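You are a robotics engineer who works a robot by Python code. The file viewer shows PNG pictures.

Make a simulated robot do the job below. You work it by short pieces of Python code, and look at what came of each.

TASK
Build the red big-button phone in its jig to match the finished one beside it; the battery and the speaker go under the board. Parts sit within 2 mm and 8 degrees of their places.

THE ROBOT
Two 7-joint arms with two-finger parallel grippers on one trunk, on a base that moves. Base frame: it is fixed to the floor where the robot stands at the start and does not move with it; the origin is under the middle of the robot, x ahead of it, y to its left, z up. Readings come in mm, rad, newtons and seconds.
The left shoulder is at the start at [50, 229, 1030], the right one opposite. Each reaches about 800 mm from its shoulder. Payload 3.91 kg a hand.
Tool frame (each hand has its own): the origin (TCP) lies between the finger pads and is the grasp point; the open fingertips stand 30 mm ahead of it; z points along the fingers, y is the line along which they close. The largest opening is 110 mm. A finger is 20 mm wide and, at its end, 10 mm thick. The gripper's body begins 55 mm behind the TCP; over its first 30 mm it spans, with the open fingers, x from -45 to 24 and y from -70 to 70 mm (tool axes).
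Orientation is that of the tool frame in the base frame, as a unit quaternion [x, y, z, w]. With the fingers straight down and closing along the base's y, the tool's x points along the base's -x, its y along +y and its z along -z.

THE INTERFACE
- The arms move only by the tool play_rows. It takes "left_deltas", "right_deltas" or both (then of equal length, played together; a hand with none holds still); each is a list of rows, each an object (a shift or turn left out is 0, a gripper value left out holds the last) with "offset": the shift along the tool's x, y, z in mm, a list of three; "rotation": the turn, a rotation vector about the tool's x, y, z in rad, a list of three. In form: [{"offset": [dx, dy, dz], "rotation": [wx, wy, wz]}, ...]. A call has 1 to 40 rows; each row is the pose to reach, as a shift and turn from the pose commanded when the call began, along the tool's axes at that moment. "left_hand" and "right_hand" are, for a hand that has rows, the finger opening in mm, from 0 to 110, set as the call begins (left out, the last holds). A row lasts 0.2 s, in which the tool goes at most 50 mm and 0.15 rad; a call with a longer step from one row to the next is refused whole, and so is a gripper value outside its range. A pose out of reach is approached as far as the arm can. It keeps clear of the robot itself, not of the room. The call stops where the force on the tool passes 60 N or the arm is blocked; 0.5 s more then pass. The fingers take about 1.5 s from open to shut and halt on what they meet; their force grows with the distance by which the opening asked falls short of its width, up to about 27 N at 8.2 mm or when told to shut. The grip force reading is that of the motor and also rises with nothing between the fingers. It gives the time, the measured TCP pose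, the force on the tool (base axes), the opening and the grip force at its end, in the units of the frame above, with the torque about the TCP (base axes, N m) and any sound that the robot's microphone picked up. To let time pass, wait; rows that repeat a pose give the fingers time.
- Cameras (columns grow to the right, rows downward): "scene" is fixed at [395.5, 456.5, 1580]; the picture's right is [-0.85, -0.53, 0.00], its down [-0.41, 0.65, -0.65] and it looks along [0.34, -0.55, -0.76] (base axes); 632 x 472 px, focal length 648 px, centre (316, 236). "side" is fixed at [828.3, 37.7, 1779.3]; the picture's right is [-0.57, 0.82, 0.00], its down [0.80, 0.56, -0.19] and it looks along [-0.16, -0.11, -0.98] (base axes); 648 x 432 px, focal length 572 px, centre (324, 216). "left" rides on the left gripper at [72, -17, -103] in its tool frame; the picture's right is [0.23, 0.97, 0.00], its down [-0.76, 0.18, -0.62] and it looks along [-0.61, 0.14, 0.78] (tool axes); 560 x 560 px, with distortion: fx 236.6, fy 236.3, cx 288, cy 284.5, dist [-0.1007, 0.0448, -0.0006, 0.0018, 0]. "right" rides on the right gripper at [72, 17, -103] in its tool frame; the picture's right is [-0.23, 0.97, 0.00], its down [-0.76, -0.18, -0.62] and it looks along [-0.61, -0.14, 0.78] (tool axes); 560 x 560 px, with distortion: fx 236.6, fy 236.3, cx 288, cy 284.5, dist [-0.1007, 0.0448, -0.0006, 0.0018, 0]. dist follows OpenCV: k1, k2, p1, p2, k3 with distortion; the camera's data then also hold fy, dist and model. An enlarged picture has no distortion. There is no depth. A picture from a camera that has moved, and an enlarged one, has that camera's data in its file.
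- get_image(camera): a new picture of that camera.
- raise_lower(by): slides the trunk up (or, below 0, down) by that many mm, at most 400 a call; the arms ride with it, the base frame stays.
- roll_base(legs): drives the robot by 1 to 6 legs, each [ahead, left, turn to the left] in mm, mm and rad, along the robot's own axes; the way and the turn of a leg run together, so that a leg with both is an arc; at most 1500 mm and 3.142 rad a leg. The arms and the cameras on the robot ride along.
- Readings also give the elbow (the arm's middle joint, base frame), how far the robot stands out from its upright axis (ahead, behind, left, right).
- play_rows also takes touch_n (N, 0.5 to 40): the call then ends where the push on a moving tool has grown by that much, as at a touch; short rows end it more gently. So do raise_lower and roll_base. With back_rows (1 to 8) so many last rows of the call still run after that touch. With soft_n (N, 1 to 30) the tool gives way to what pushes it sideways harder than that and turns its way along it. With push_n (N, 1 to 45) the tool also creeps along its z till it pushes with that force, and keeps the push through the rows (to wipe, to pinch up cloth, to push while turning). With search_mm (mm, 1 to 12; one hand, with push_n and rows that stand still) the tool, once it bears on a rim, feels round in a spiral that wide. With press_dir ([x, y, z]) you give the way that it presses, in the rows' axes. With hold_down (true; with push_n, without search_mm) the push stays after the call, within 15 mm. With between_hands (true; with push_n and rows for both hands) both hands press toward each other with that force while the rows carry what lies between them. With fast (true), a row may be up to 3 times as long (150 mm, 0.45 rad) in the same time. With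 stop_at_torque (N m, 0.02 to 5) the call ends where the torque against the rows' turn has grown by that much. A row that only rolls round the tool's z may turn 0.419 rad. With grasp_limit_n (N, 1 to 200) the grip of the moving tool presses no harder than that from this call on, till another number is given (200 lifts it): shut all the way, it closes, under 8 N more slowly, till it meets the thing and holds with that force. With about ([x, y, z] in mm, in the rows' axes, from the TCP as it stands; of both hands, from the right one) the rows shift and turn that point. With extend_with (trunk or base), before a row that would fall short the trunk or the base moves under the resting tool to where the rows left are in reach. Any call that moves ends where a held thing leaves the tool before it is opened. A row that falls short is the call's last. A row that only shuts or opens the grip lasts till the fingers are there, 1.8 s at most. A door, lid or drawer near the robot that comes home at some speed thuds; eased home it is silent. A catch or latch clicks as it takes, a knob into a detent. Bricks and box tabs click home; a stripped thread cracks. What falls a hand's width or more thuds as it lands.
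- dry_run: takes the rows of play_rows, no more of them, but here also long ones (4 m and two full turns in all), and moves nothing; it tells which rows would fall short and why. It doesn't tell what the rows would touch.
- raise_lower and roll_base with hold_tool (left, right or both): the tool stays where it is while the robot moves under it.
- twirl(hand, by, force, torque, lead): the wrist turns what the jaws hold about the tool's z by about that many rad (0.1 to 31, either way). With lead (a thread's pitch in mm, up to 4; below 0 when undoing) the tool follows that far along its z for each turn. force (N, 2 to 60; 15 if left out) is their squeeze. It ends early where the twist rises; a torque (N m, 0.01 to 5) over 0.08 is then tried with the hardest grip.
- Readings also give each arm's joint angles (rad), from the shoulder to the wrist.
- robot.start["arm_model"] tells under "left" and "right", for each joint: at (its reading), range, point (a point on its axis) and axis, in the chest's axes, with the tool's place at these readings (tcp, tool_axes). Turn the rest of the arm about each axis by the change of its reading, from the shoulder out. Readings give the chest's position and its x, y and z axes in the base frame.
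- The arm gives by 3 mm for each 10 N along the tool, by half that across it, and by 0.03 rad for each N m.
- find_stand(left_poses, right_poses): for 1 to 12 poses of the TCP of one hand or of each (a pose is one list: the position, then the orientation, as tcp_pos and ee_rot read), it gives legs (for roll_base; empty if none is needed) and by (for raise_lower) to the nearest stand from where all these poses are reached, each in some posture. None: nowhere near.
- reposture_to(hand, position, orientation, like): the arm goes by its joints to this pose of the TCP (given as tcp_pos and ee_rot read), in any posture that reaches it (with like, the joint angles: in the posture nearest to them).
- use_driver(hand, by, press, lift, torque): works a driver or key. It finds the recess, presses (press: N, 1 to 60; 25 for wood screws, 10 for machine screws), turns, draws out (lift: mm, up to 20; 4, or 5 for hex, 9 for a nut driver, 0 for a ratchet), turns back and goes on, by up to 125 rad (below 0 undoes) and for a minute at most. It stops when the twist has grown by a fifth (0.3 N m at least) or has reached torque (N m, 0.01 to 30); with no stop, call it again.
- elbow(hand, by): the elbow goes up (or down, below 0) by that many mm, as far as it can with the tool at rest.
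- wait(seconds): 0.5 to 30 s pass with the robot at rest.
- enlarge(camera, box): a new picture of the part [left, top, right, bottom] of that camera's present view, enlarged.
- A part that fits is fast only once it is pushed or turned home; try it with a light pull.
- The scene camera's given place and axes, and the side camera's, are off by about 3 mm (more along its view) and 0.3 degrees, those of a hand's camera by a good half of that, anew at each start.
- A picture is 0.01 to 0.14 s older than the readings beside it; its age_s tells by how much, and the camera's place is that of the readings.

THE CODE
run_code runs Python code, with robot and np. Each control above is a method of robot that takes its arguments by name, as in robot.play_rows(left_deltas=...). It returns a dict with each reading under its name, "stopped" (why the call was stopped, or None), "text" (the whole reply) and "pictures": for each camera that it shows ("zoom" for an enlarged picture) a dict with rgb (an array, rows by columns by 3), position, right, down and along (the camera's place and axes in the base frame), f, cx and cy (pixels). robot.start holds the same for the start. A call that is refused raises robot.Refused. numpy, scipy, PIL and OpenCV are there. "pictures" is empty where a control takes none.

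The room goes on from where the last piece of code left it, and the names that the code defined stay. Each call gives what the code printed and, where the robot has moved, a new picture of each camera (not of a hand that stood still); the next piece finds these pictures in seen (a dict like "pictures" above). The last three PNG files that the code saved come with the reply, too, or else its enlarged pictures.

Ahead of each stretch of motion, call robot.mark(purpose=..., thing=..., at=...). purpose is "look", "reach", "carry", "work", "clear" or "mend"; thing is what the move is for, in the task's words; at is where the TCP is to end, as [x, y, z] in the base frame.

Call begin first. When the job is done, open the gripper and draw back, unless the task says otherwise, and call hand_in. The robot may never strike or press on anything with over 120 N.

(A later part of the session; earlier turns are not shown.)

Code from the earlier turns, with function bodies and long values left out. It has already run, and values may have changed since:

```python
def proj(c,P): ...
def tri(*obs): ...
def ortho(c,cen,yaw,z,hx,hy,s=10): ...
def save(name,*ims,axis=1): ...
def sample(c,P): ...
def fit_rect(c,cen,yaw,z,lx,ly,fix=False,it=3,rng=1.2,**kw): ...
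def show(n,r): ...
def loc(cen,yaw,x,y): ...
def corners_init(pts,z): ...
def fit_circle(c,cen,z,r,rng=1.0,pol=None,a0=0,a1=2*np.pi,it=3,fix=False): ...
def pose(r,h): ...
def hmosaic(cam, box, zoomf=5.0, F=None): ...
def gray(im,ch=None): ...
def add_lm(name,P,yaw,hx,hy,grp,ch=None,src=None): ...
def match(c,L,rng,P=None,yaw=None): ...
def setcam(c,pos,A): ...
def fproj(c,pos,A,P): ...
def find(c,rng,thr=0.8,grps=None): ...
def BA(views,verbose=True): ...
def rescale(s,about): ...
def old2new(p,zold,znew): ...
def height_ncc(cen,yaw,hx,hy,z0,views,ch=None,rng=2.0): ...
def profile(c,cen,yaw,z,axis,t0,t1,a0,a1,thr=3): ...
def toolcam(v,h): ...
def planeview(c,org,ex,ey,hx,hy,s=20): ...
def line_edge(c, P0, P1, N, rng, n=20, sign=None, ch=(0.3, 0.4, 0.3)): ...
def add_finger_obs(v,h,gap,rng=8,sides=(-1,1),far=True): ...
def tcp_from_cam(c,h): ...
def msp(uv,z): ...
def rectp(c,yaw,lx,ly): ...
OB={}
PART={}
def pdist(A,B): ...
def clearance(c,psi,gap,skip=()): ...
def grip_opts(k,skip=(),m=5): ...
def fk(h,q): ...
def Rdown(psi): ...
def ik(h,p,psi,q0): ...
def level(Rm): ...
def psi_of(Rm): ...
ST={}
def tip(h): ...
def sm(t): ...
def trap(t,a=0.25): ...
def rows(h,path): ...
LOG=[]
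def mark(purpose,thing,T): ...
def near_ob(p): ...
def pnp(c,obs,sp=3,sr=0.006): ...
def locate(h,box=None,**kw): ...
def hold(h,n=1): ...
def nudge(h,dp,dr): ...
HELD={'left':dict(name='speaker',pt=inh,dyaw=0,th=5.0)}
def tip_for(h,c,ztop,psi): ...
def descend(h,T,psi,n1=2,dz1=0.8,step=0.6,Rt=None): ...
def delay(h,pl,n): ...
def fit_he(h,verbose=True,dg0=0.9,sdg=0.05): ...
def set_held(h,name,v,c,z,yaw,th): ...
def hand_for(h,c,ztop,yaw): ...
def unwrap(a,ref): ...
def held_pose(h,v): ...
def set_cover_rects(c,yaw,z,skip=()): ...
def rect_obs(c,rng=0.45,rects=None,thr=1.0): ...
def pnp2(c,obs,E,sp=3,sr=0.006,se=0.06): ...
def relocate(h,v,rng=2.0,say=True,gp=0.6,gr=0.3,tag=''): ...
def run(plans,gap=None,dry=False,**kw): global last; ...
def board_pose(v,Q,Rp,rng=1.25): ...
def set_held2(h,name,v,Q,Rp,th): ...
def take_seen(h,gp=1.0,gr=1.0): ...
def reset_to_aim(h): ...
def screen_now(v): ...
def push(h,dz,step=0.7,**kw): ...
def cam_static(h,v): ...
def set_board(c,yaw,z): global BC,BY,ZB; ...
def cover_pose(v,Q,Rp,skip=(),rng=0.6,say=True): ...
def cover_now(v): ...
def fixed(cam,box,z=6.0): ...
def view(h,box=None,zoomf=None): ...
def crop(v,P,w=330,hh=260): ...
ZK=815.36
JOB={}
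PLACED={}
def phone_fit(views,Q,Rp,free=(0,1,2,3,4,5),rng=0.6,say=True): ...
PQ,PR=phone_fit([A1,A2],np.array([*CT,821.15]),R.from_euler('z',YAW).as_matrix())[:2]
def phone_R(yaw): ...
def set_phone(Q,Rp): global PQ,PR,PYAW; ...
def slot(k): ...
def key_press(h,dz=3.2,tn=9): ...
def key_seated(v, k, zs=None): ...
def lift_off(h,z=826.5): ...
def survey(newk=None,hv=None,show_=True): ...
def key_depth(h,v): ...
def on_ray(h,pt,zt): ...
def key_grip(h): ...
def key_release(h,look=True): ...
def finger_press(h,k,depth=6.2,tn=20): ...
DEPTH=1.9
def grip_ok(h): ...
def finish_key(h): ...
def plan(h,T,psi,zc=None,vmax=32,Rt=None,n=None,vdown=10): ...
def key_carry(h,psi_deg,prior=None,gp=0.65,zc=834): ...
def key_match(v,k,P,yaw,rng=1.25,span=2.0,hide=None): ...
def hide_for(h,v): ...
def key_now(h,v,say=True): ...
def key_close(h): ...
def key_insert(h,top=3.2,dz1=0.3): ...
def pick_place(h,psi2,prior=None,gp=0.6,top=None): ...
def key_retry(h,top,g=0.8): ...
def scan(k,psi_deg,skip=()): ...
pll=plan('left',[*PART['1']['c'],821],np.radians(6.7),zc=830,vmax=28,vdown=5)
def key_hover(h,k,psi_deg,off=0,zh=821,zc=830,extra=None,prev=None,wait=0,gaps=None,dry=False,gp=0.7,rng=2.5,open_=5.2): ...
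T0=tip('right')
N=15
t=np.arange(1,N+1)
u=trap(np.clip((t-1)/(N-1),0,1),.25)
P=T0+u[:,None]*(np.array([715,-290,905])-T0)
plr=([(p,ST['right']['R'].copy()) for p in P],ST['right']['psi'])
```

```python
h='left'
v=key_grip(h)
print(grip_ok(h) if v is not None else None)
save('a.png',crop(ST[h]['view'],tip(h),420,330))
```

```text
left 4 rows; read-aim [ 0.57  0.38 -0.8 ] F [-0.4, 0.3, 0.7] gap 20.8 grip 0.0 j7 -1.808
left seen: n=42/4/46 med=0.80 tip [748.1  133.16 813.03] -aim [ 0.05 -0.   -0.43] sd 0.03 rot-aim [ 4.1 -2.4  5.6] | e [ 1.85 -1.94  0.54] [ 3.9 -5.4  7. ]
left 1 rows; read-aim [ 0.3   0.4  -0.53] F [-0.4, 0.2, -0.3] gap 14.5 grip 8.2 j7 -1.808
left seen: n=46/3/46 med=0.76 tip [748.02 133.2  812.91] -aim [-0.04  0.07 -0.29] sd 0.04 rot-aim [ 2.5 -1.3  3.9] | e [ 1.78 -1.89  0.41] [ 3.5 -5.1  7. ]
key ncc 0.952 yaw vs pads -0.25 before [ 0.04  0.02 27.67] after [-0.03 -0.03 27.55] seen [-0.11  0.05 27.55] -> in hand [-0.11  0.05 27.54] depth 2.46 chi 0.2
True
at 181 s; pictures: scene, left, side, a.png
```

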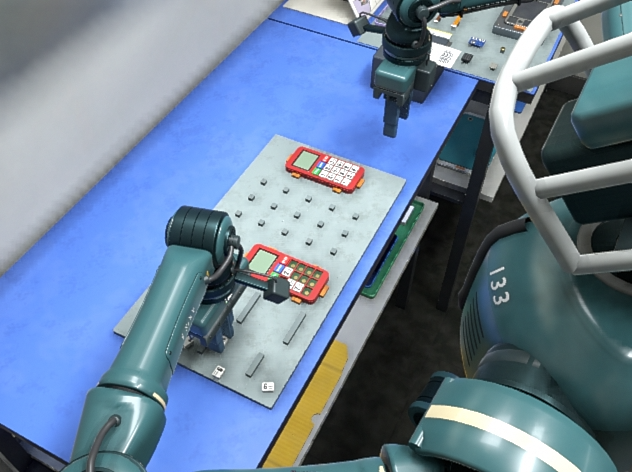

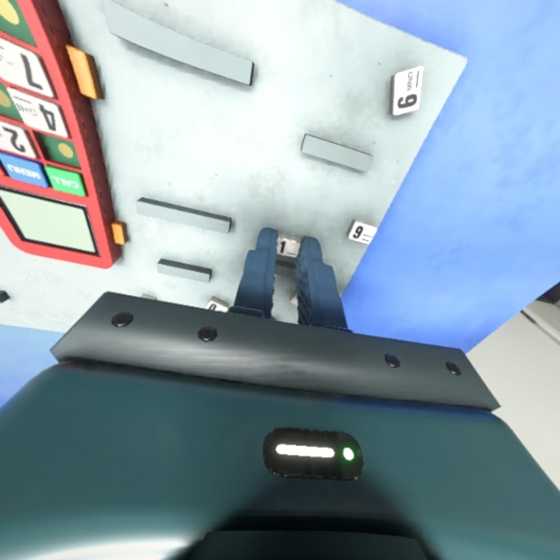

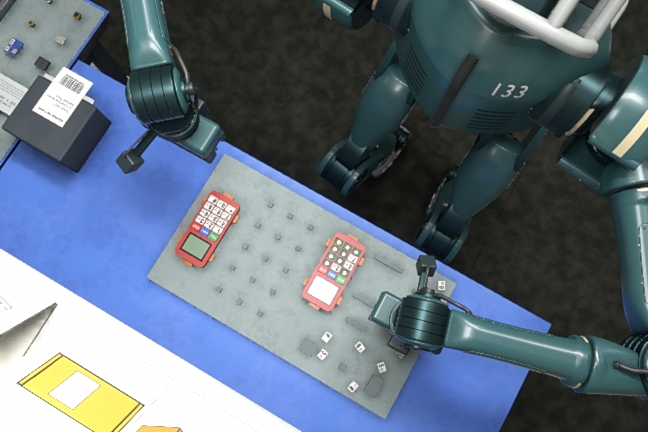

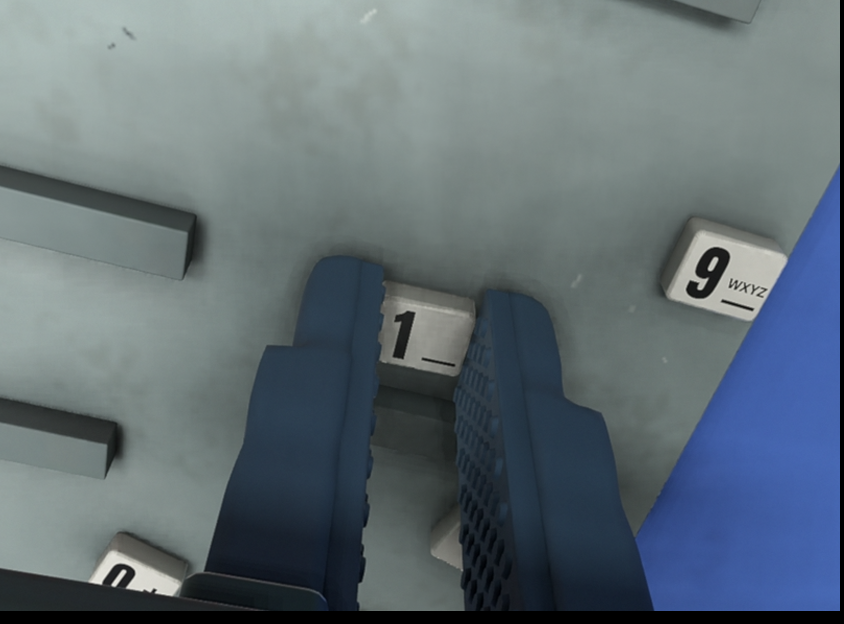

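```python
S0=slot('1'); T,Rt=hand_for(h,S0,S0[2]+7.9,PYAW); psi=unwrap(psi_of(Rt),np.radians(185))
r=run({h:plan(h,T,psi,zc=834,Rt=Rt,vmax=26,vdown=3.5)},dry=True)
if 'every row is in reach' in r['text']:
    v=key_carry(h,185,prior=None,gp=0.75)
    save('a.png',crop(v,tip(h),420,330))
```

```text
every row is in reach
left 31 rows; read-aim [-0.44  0.48  2.13] F [-0.6, 0.5, 0.6] gap 14.5 grip 8.0 j7 1.522
left seen: n=127/3/93 med=0.56 tip [733.44  10.7  827.46] -aim [ 0.68 -0.09  0.85] sd 0.01 rot-aim [ -0.4 -10.7  -0. ] | e [ 2.2  -1.97  1.47] [  1.4 -14.8   4.3]
key 1: off [ 0.65 -0.12] top over cover 8.75 yaw -0.12 slip [0.   0.03] ncc 0.808
at 187 s; pictures: scene, left, side, a.png
```

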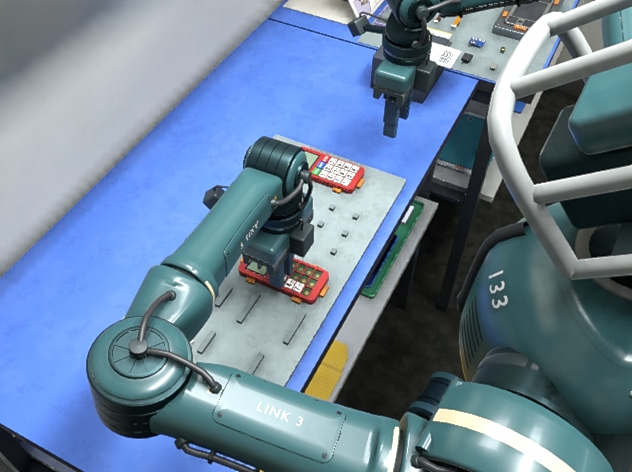

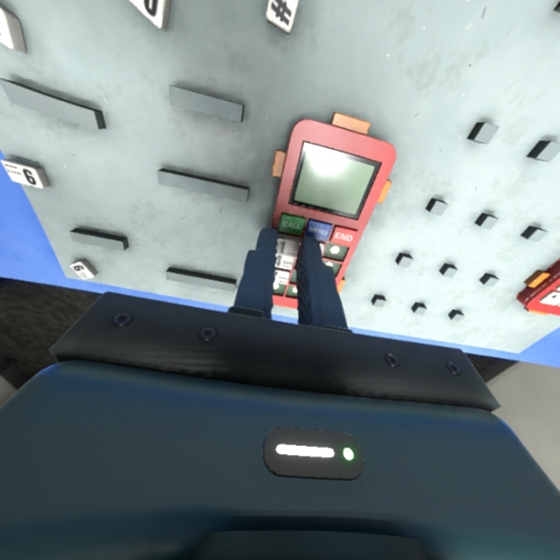

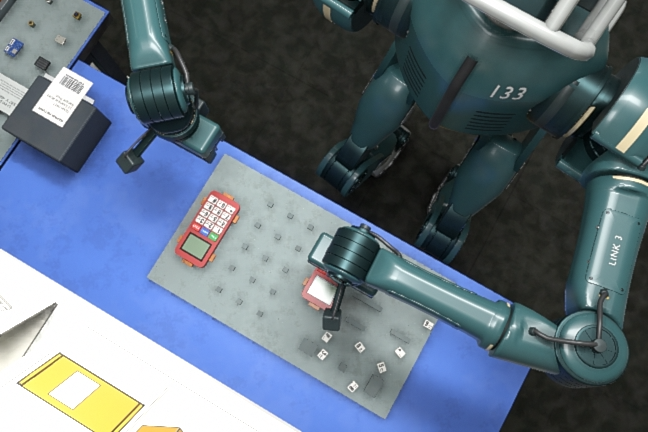

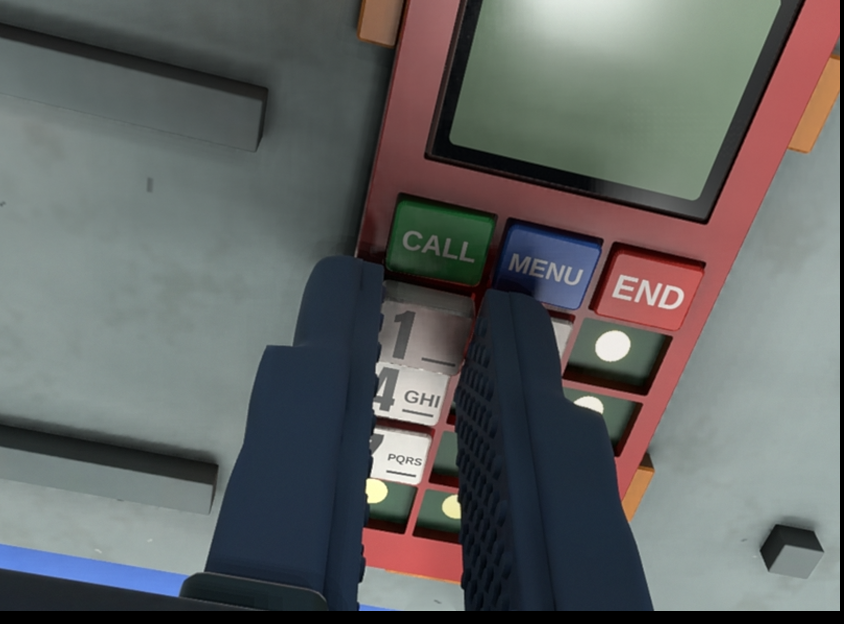

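```python
d=30-HELD[h]['pt'][2]
v,res=key_insert(h,top=2.7+d); save('a.png',crop(v,tip(h),420,330))
```

```text
left 8 rows; read-aim [-0.3   0.01  0.29] F [-0.2, 0.6, 0.6] gap 14.5 grip 7.9 j7 1.517
left seen: n=123/3/97 med=0.63 tip [732.99  11.22 824.35] -aim [0.23 0.43 0.48] sd 0.01 rot-aim [-5.1 -2.9 -0.5] | e [ 2.25 -1.37  1.74] [ -3.5 -13.9   3.8]
key 1: off [0.26 0.45] top over cover 5.64 yaw -0.06 slip [0.   0.03] ncc 0.814
at 189 s; pictures: scene, left, side, a.png
```

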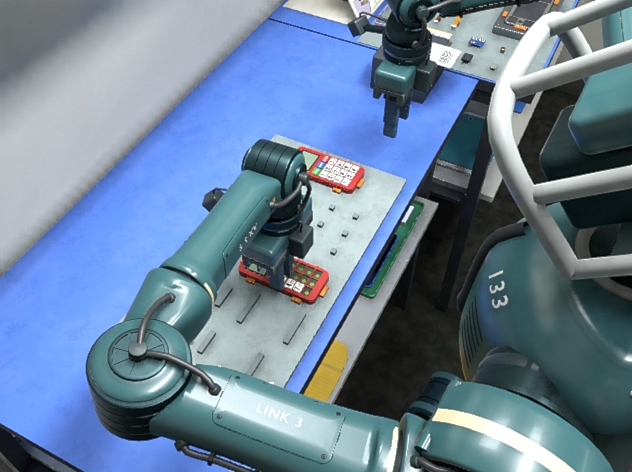

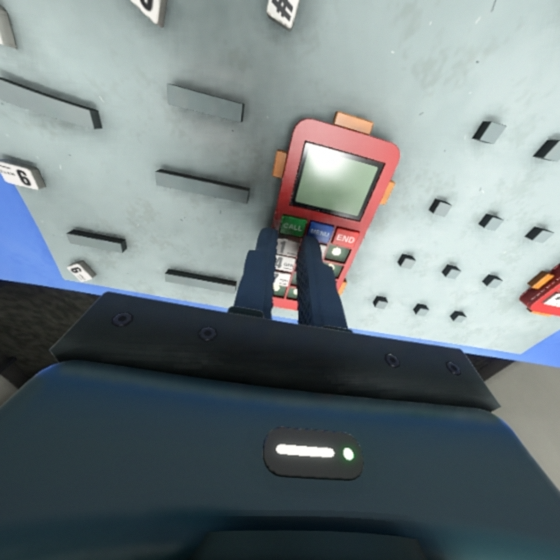

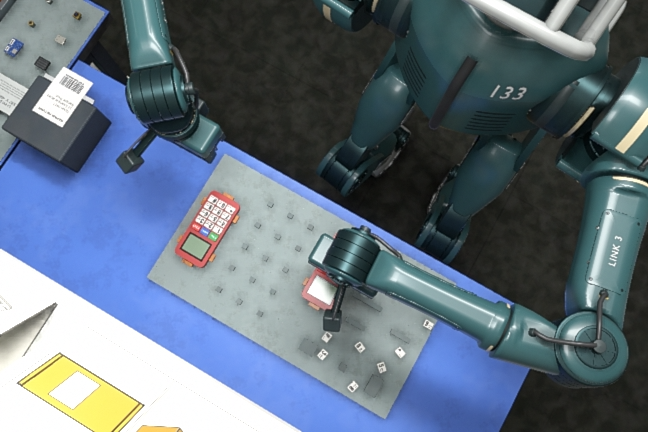

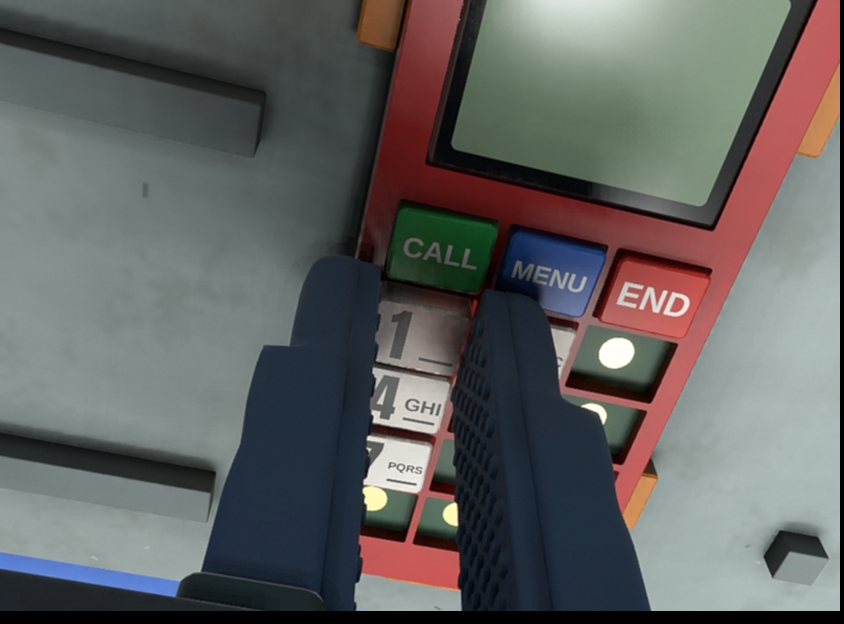

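```python
res=key_retry(h,4.9,g=0.7)
```

```text
left 4 rows; read-aim [ 0.23 -0.22 -0.59] F [-0.9, -0.5, 0.8] gap 14.5 grip 7.7 j7 1.515
left seen: n=125/3/99 med=0.59 tip [732.92  11.07 823.73] -aim [0.16 0.28 0.12] sd 0.01 rot-aim [ 1.9  1.6 -0.6] | e [ 2.41 -1.32  1.57] [  0.9 -11.    3.4]
key 1: off [0.19 0.28] top over cover 5.02 yaw 0.1 slip [0.   0.02] ncc 0.823
at 190 s; pictures: scene, side, a.png
```

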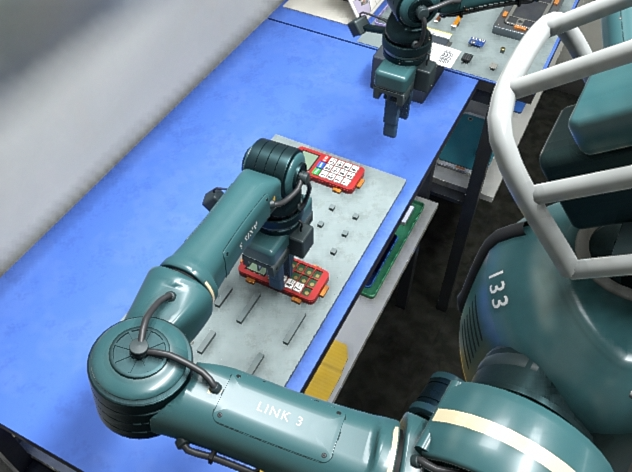

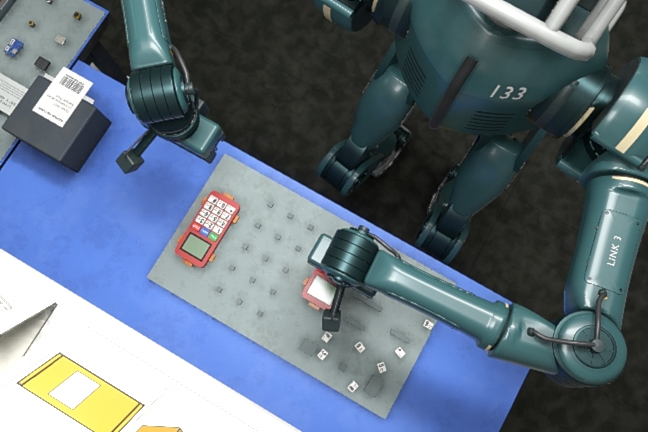

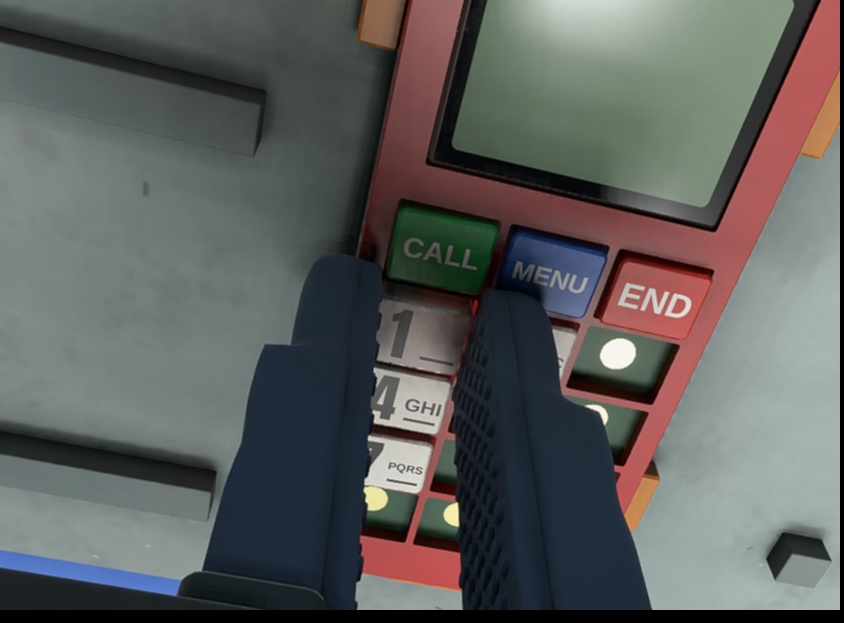

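```python
take_seen(h,0.5,0)
print(finish_key(h))
```

```text
left 2 rows; read-aim [-0.38  0.7   0.46] F [0.2, -0.1, 0.0] gap 19.6 grip 0.0 j7 1.515
left seen: n=128/5/104 med=0.58 tip [732.8   11.09 827.17] -aim [-0.06  0.18  0.3 ] sd 0.01 rot-aim [ 1.3  0.8 -0.6] | e [ 2.27 -1.29  1.81] [  0.7 -11.4   3.3]
  1 if home: off [-0.67  0.05] ncc 0.955
  height if centred 3.7 sideways 0.19
  !! far from aim
left 8 rows; read-aim [0.83 0.61 5.51] F [-3.0, 2.0, 15.0] gap 2.3 grip 0.0 j7 1.517
  >>  ['heard: snap']
left 2 rows; read-aim [ 0.03  1.41 -0.32] F [0.6, 0.5, 0.1] gap 2.8 grip 0.1 j7 1.515
True
at 195 s; pictures: scene, left, side, a.png
```

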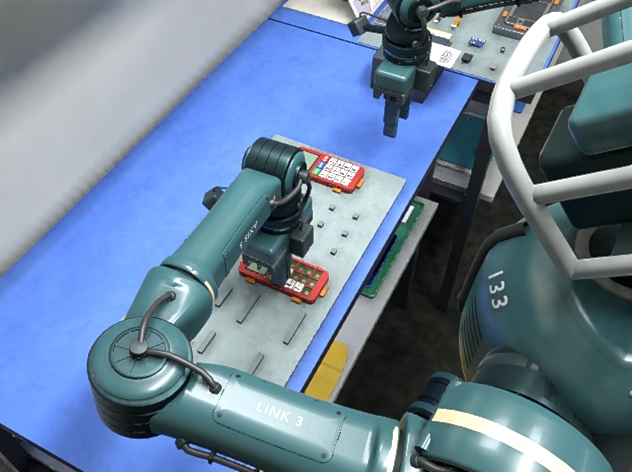

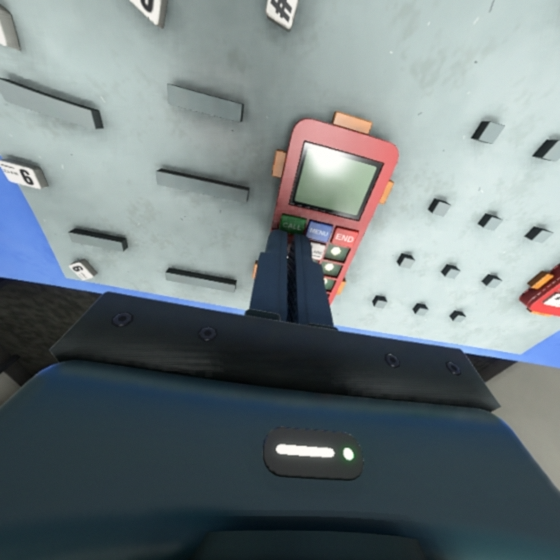

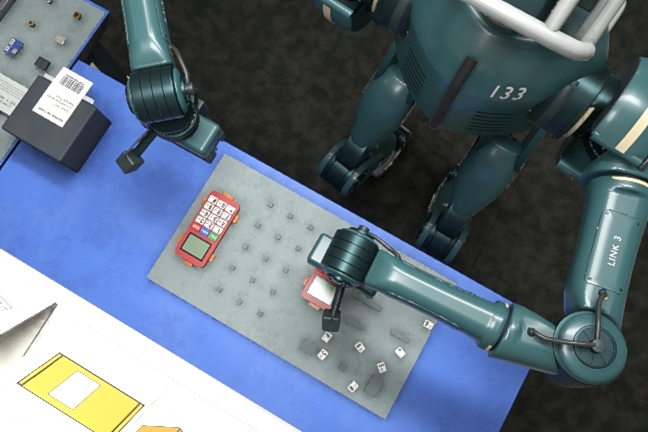

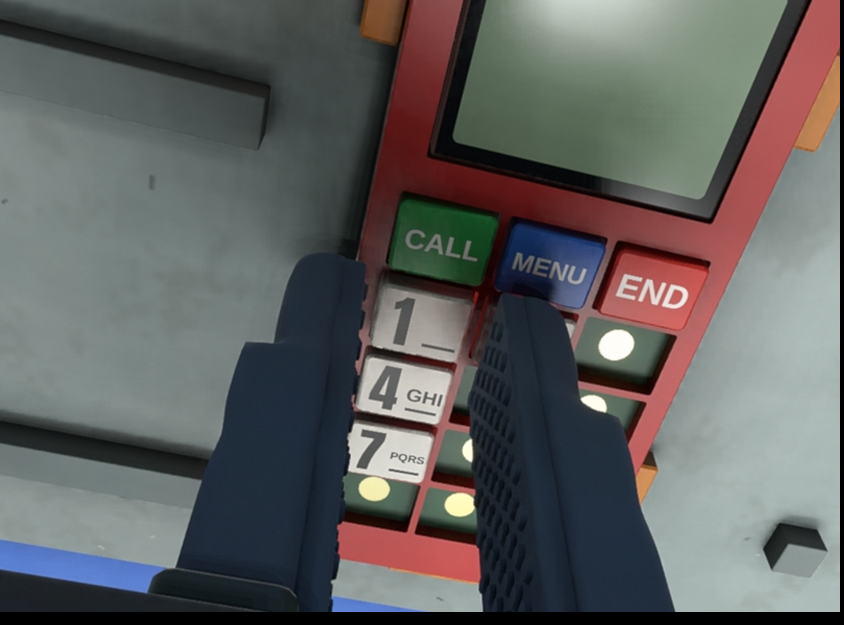

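```python
r=key_hover(h,'#',177,dry=True)
if 'every row is in reach' in r['text']: v=key_hover(h,'#',177,prev='1')
```

```text
# psi 176.3 clear (8.4, '3')
every row is in reach
# psi 176.3 clear (8.4, '3')
left 9 rows; read-aim [1.04 0.44 0.88] F [0.1, 1.1, -0.2] gap 16.7 grip 0.0 j7 0.997
phone n 335 12 med 0.051 c [740.74  -5.65 821.15] yaw 5.315 slope [-3.  0.]
placed 1: off [-0.07 -0.02] top z 823.76 over cover 2.59 yaw 0.57 [0.01 0.01]
left seen: n=87/5/6 med=0.45 tip [835.82  46.37 821.61] -aim [ 0.27 -0.12  0.61] sd 0.01 rot-aim [4.7 2.4 3.1] | e [ 2.63 -1.62  2.27] [ 4.5 -9.5  6.8]
at 197 s; pictures: scene, left, side, a.png
```

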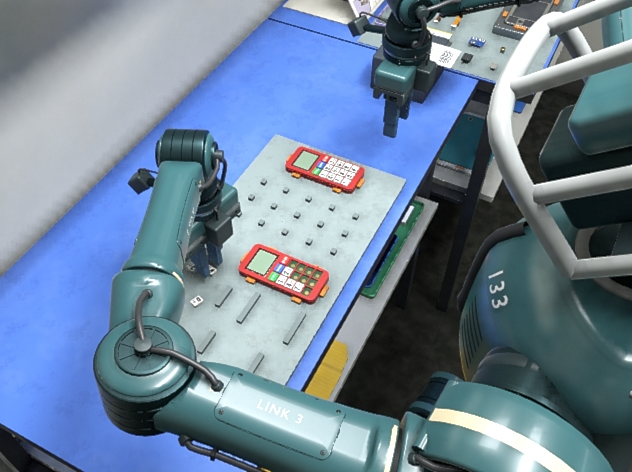

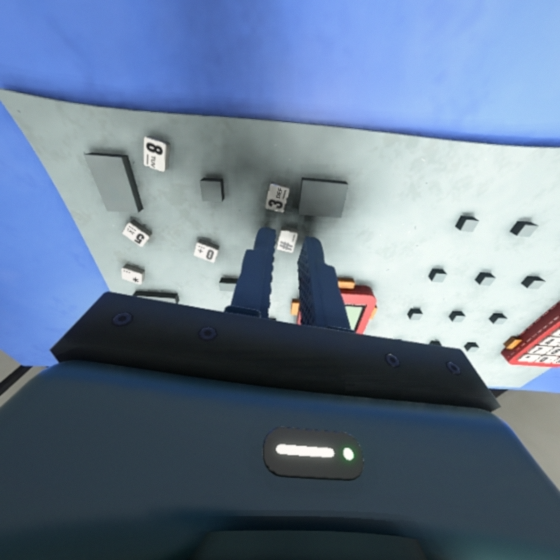

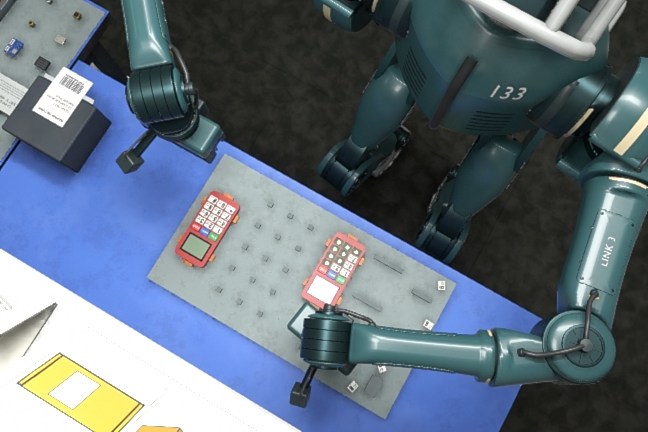

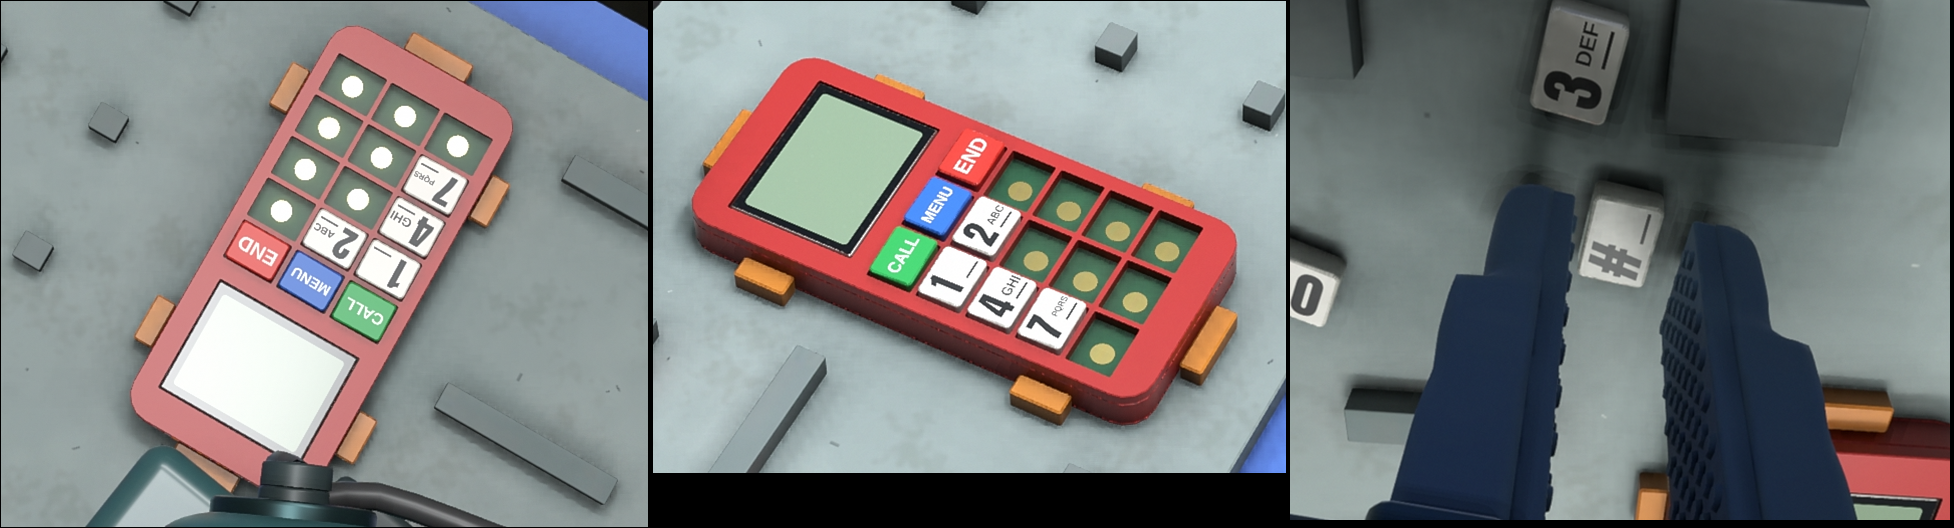

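```python
def dry_carry(h,psi2):
    k=JOB[h]['k']; S0=slot(k)
    r=run({h:plan(h,[S0[0],S0[1],827],np.radians(psi2),zc=834,vmax=26,vdown=3.5)},dry=True)
    return 'every row is in reach' in r['text']
if dry_carry(h,95.3): res=pick_place(h,95,prior=(2.3,-1.5),gp=0.65)
```

```text
every row is in reach
left 4 rows; read-aim [-0.07  0.83 -1.26] F [-0.4, -0.7, 0.6] gap 16.7 grip 0.1 j7 1.0
left seen: n=73/5/5 med=0.36 tip [835.14  47.08 813.29] -aim [-0.41  0.59 -0.17] sd 0.01 rot-aim [4.8 1.6 3.7] | e [ 2.17 -1.1   1.92] [ 6.4 -9.4  8.7]
left 1 rows; read-aim [ 0.16  0.05 -0.73] F [0.5, -0.4, 0.0] gap 10.6 grip 10.0 j7 0.995
left seen: n=73/5/6 med=0.40 tip [835.41  46.69 813.24] -aim [ 0.09 -0.11 -0.12] sd 0.01 rot-aim [-2.  -2.4 -2.9] | e [ 2.33 -1.32  1.87] [  1.  -12.9   3.2]
key ncc 0.906 yaw vs pads 0.37 before [ 0.44  0.55 27.93] after [ 0.16  0.19 27.88] seen [ 0.26  0.1  27.88] -> in hand [ 0.26  0.1  27.88] depth 2.12 chi 0.0
left 18 rows; read-aim [ 0.76 -1.85  0.24] F [-0.2, -0.7, -0.3] gap 10.6 grip 10.5 j7 0.103
left seen: n=48/7/104 med=0.69 tip [695.66 -27.74 825.29] -aim [ 0.07 -1.07 -1.78] sd 0.03 rot-aim [-0.3 -4.   2.2] | e [ 2.25 -2.56  0.18] [  2.1 -15.2   7.4]
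key #: off [-0.02 -1.04] top over cover 6.12 yaw 0.24 slip [0.02 0.04] ncc 0.895
left 5 rows; read-aim [-0.29  0.58 -0.28] F [0.2, 0.4, 1.0] gap 10.6 grip 9.7 j7 0.101
left seen: n=50/7/110 med=0.65 tip [695.67 -26.41 824.31] -aim [0.07 0.25 0.32] sd 0.03 rot-aim [-1.1 -3.9  2.6] | e [ 2.22 -1.9   1.12] [  1.1 -17.7   9.2]
key #: off [0.1  0.29] top over cover 5.14 yaw 0.27 slip [0.01 0.04] ncc 0.894
at 205 s; pictures: scene, left, side, a.png
```

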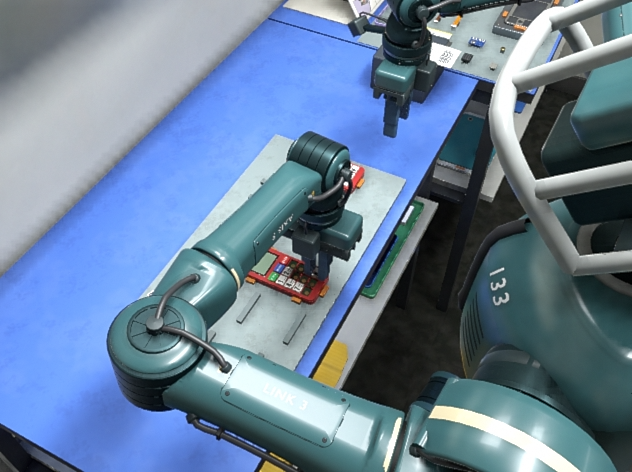

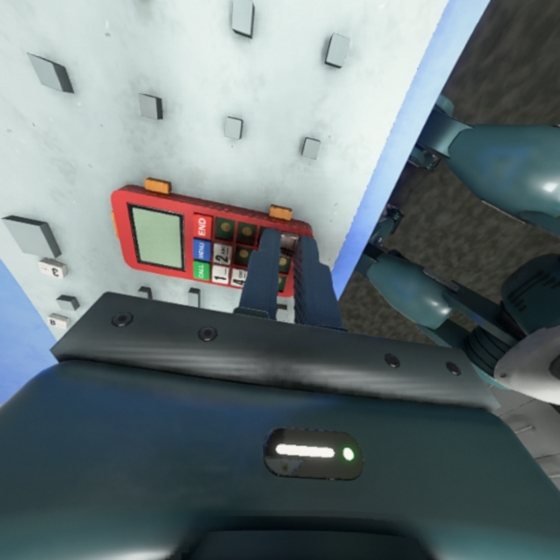

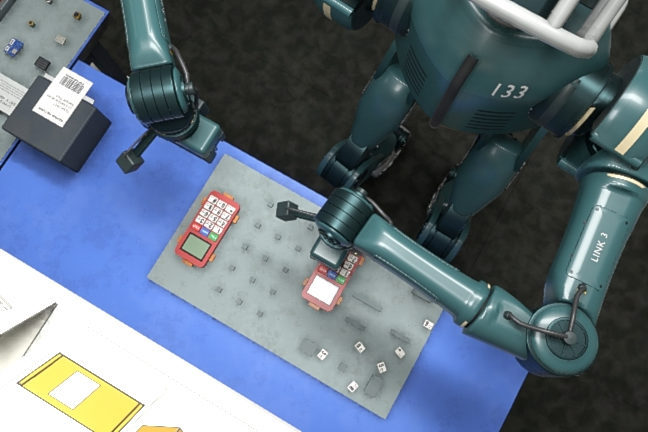

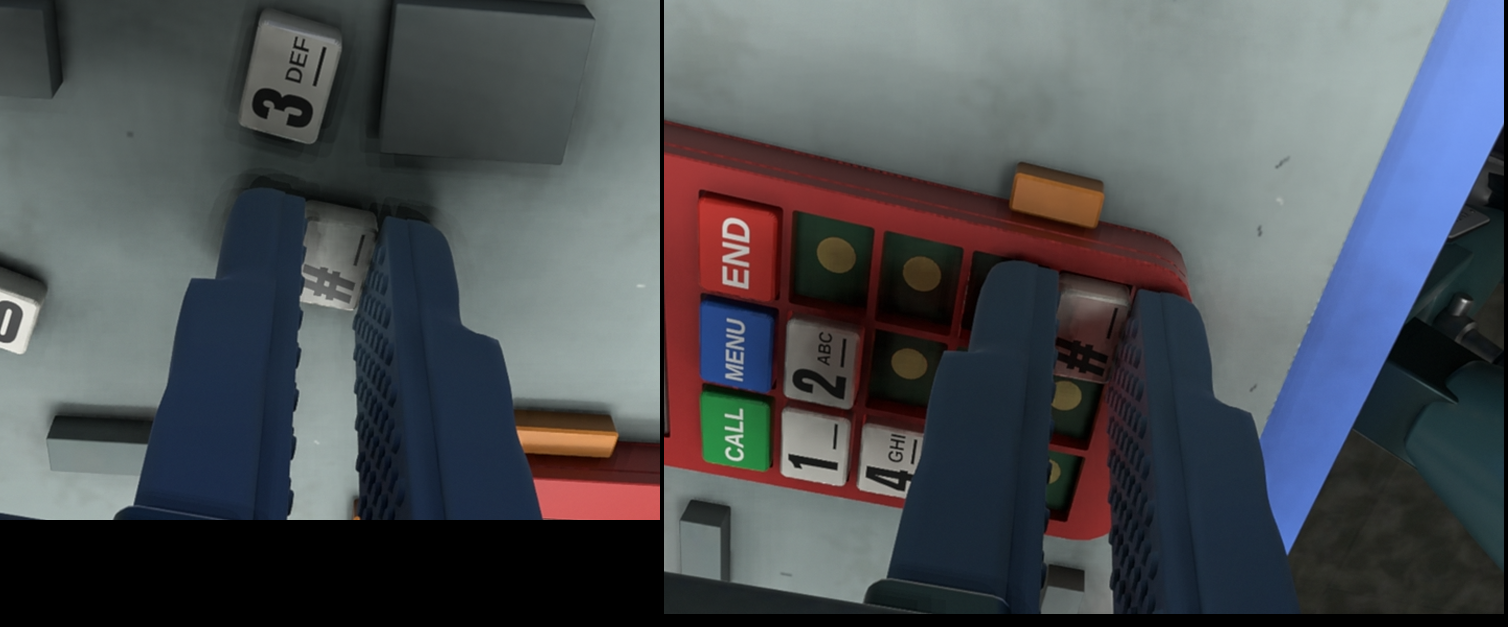

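```python
take_seen(h,0.4,0)
print(finish_key(h))
```

```text
left 2 rows; read-aim [-0.9   0.88  1.1 ] F [0.1, -0.1, -0.2] gap 16.1 grip 0.0 j7 0.094
left seen: n=49/6/122 med=0.68 tip [695.63 -26.45 827.74] -aim [0.02 0.11 0.75] sd 0.02 rot-aim [ 2.6  0.3 -3.5] | e [ 2.28 -2.04  1.67] [  4.5 -14.7   3.9]
  # if home: off [0.01 0.54] ncc 0.941
  height if centred 3.48 sideways 0.13
  !! far from aim
left 8 rows; read-aim [ 0.54 -0.7   5.19] F [-1.4, 2.8, 9.2] gap 3.1 grip 0.1 j7 0.096
  >>  ['heard: snap, pop']
left 2 rows; read-aim [-0.46 -0.8  -0.22] F [0.1, 0.2, 0.2] gap 3.1 grip 0.0 j7 0.094
True
at 209 s; pictures: scene, left, side, a.png
```

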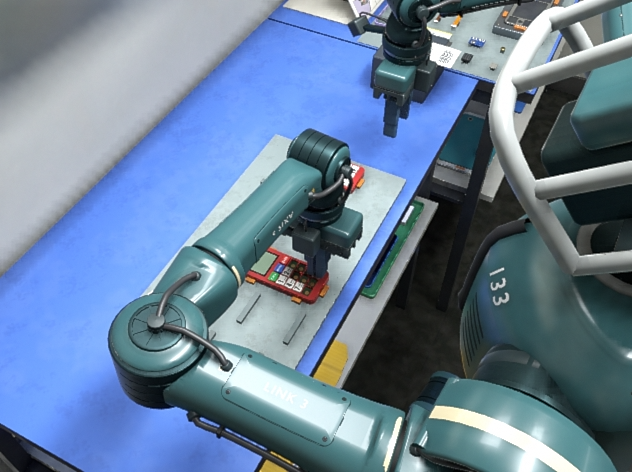

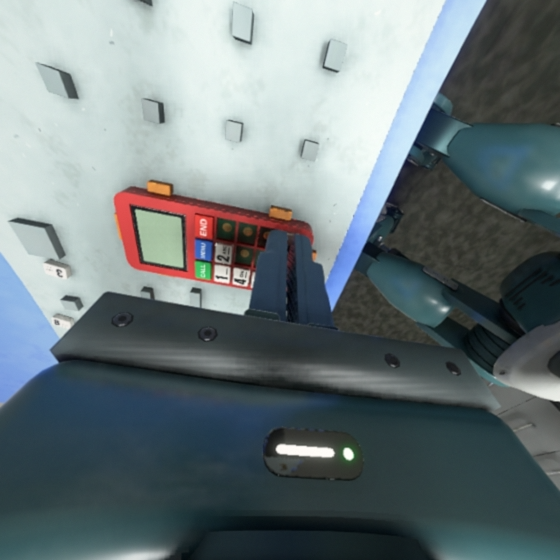

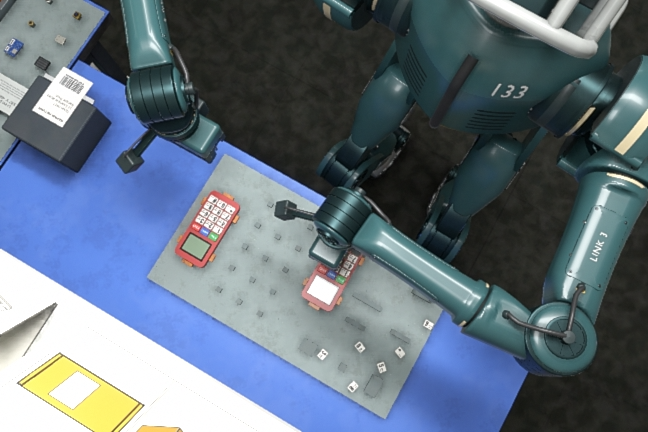

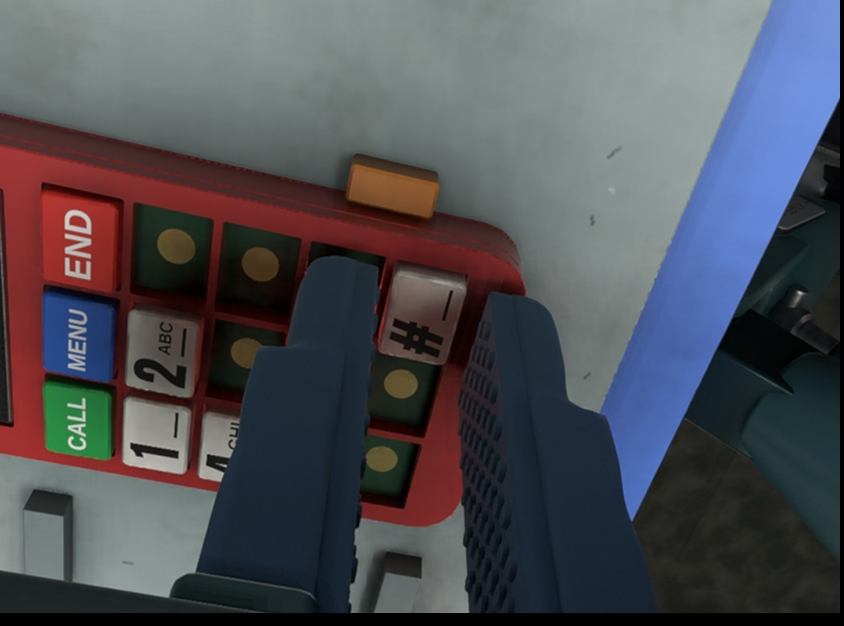

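```python
print(LOG[-2]['text'])
A1=fixed('side',[296,228,372,316]); A2=fixed('scene',[234,240,334,308]); v=locate(h,tag='chk',gp=0,gr=0)
save('a.png',A1['rgb'],A2['rgb']); save('b.png',crop(v,tip(h),700,450))
print([ (i,[l for l in r['text'].split('\n') if 'heard' in l]) for i,r in enumerate(LOG) if 'heard' in r['text']])
```

```text
clock: 207.9
left_tcp_pos: [697.3, -25.2, 851.7]
left_ee_rot: [0.738, -0.675, 0.002, -0.002]
left_force: [-1.4, 2.8, 9.2]
left_torque: [0.07, 0.02, 0.03]
left_finger_gap: 3.1
left_gripper_force: 0.1
left_joint angles: [1.644, 0.222, -1.613, 1.794, -1.51, 1.531, 0.096]
left_elbow: [675.8, 276.0, 1054.9]
right_tcp_pos: [715.4, -287.8, 932.9]
right_ee_rot: [0.999, 0.05, 0.001, -0.001]
right_force: [-0.1, 1.2, -0.4]
right_torque: [-0.01, 0.0, 0.0]
right_finger_gap: 39.8
right_gripper_force: 0.1
right_joint angles: [2.332, 1.056, -2.182, 2.002, -1.223, 1.496, 0.716]
right_elbow: [496.3, -493.2, 1135.5]
left joints allow a turn about the tool's z of: [2.967, -2.967]
trunk travel left (down, up): [-249.0, 254.0]
robot x, y, heading: [320.4, -0.1, -0.008]
stands out: [498.0, 295.0, 326.0, 562.0]
chest position: [318.7, 0.2, 1031.6]
chest axes: [[1.0, -0.0061, 0.0007], [0.0061, 1.0, -0.0002], [-0.0007, 0.0002, 1.0]]
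heard: snap, pop
left seen: n=51/7/107 med=1.19 tip [696.1  -27.67 826.96] -aim [ 0.58 -0.74  0.46] sd 0.04 rot-aim [ 0.5  0.2 -3.3] | e [ 2.85 -2.82  1.76] [  3.1 -14.7   3. ]
[(21, ['heard: snap']), (28, ['heard: snap']), (36, ['heard: snap']), (47, ['heard: snap']), (56, ['heard: snap']), (64, ['heard: snap']), (73, ['heard: snap']), (81, ['heard: snap']), (90, ['heard: snap']), (99, ['heard: snap']), (107, ['heard: snap, pop'])]
at 209 s; pictures: a.png, b.png
```

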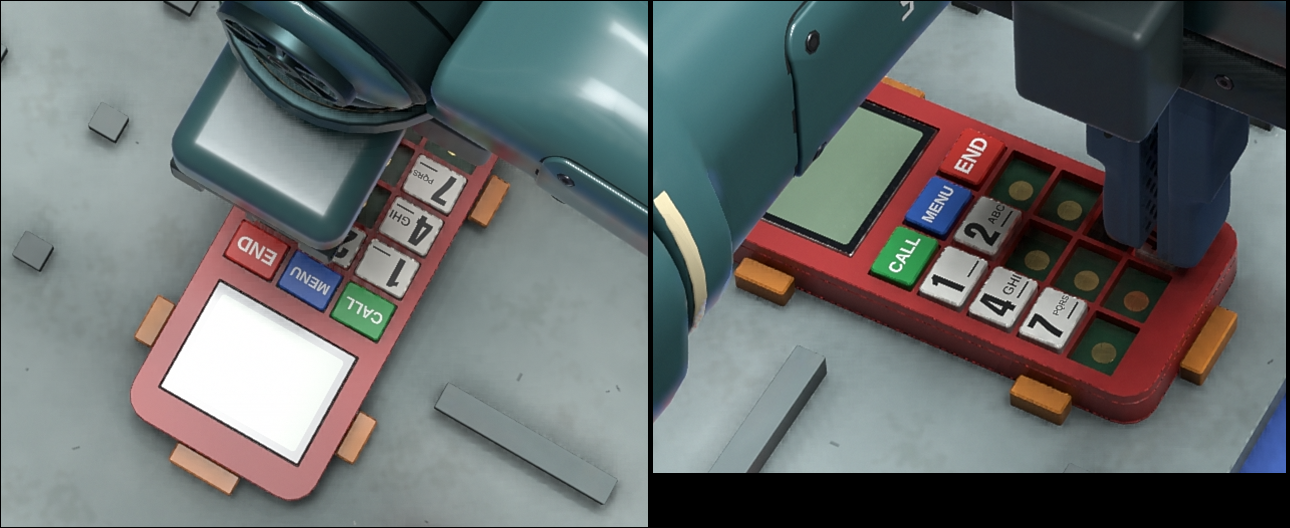

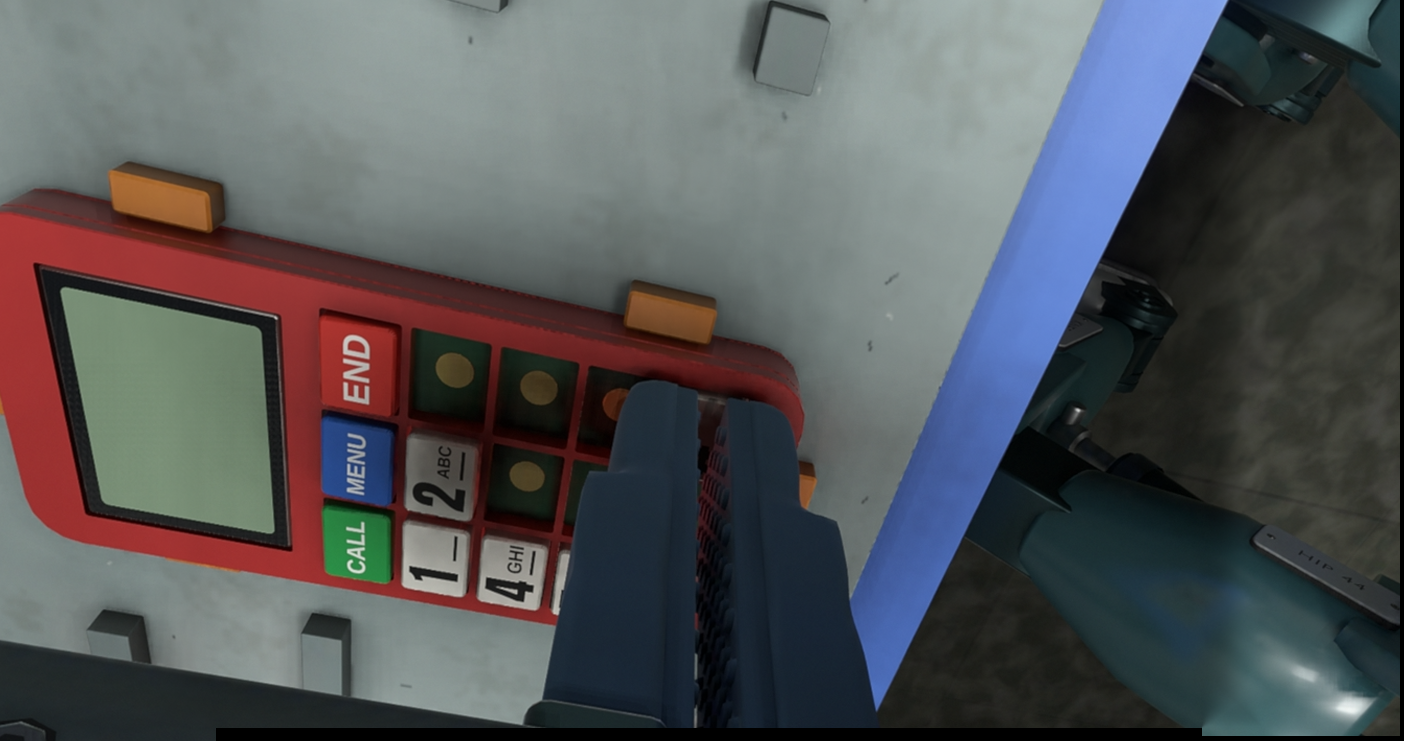

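```python
print(PQ,PR)
for vs in ([A1],[A2],[v],[A1,A2],[A1,A2,v]):
    try: phone_fit(vs,PQ,PR,free=(0,1,5))
    except Exception as e: print(e)
Q,Rp=phone_fit([A1,A2,v],PQ,PR,free=(0,1,2,3,4,5))[:2]
for k in ['CALL','MENU','END','1','2','4','7']:
    obs=[]
    for a in (A1,A2,v):
        m=key_match(a,k,Q+Rp@PLACED[k][:3],PYAW,rng=1.5)
        if m and m[2]>.85: obs.append((a,proj(a,m[0])[0]))
    if len(obs)>=2:
        P,e=tri(*obs); print(k,len(obs),np.round(P,2),np.round((P-Q)@Rp-PLACED[k][:3],2),e)
```

```text
[740.74  -5.65 821.15] [[ 1.   -0.09  0.  ]
 [ 0.09  1.    0.  ]
 [-0.    0.    1.  ]]
phone n 65 6 med 0.078 c [740.72  -5.94 821.15] yaw 5.519 slope [-3.  0.]
phone n 122 7 med 0.072 c [740.78  -5.88 821.15] yaw 5.517 slope [-3.  0.]
phone n 105 6 med 0.045 c [740.73  -5.65 821.15] yaw 5.503 slope [-3.  0.]
phone n 187 13 med 0.089 c [740.73  -5.89 821.15] yaw 5.519 slope [-3.  0.]
phone n 292 19 med 0.11 c [740.74  -5.85 821.15] yaw 5.568 slope [-3.  0.]
phone n 290 19 med 0.072 c [740.71  -5.78 821.33] yaw 5.511 slope [-2.93 -0.4 ]
CALL 3 [745.99  11.62 823.7 ] [-0.02 -0.16 -0.21] [0.03 0.04 0.04]
MENU 3 [747.61  -5.3  823.7 ] [-0.02 -0.17 -0.23] [0.02 0.03 0.04]
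END 3 [749.23 -22.22 823.69] [-0.01 -0.16 -0.23] [0.02 0.03 0.03]
1 3 [732.55  10.34 823.71] [-0.02 -0.16 -0.23] [0.03 0.04 0.05]
2 2 [734.15  -6.57 823.7 ] [-0.02 -0.14 -0.25] [0.03 0.03]
4 3 [719.1    9.07 823.73] [-0.02 -0.15 -0.19] [0.04 0.04 0.05]
7 2 [705.68   7.73 823.62] [-0.03 -0.18 -0.29] [0.01 0.01]
at 209 s; pictures: none, as the robot has not moved
```

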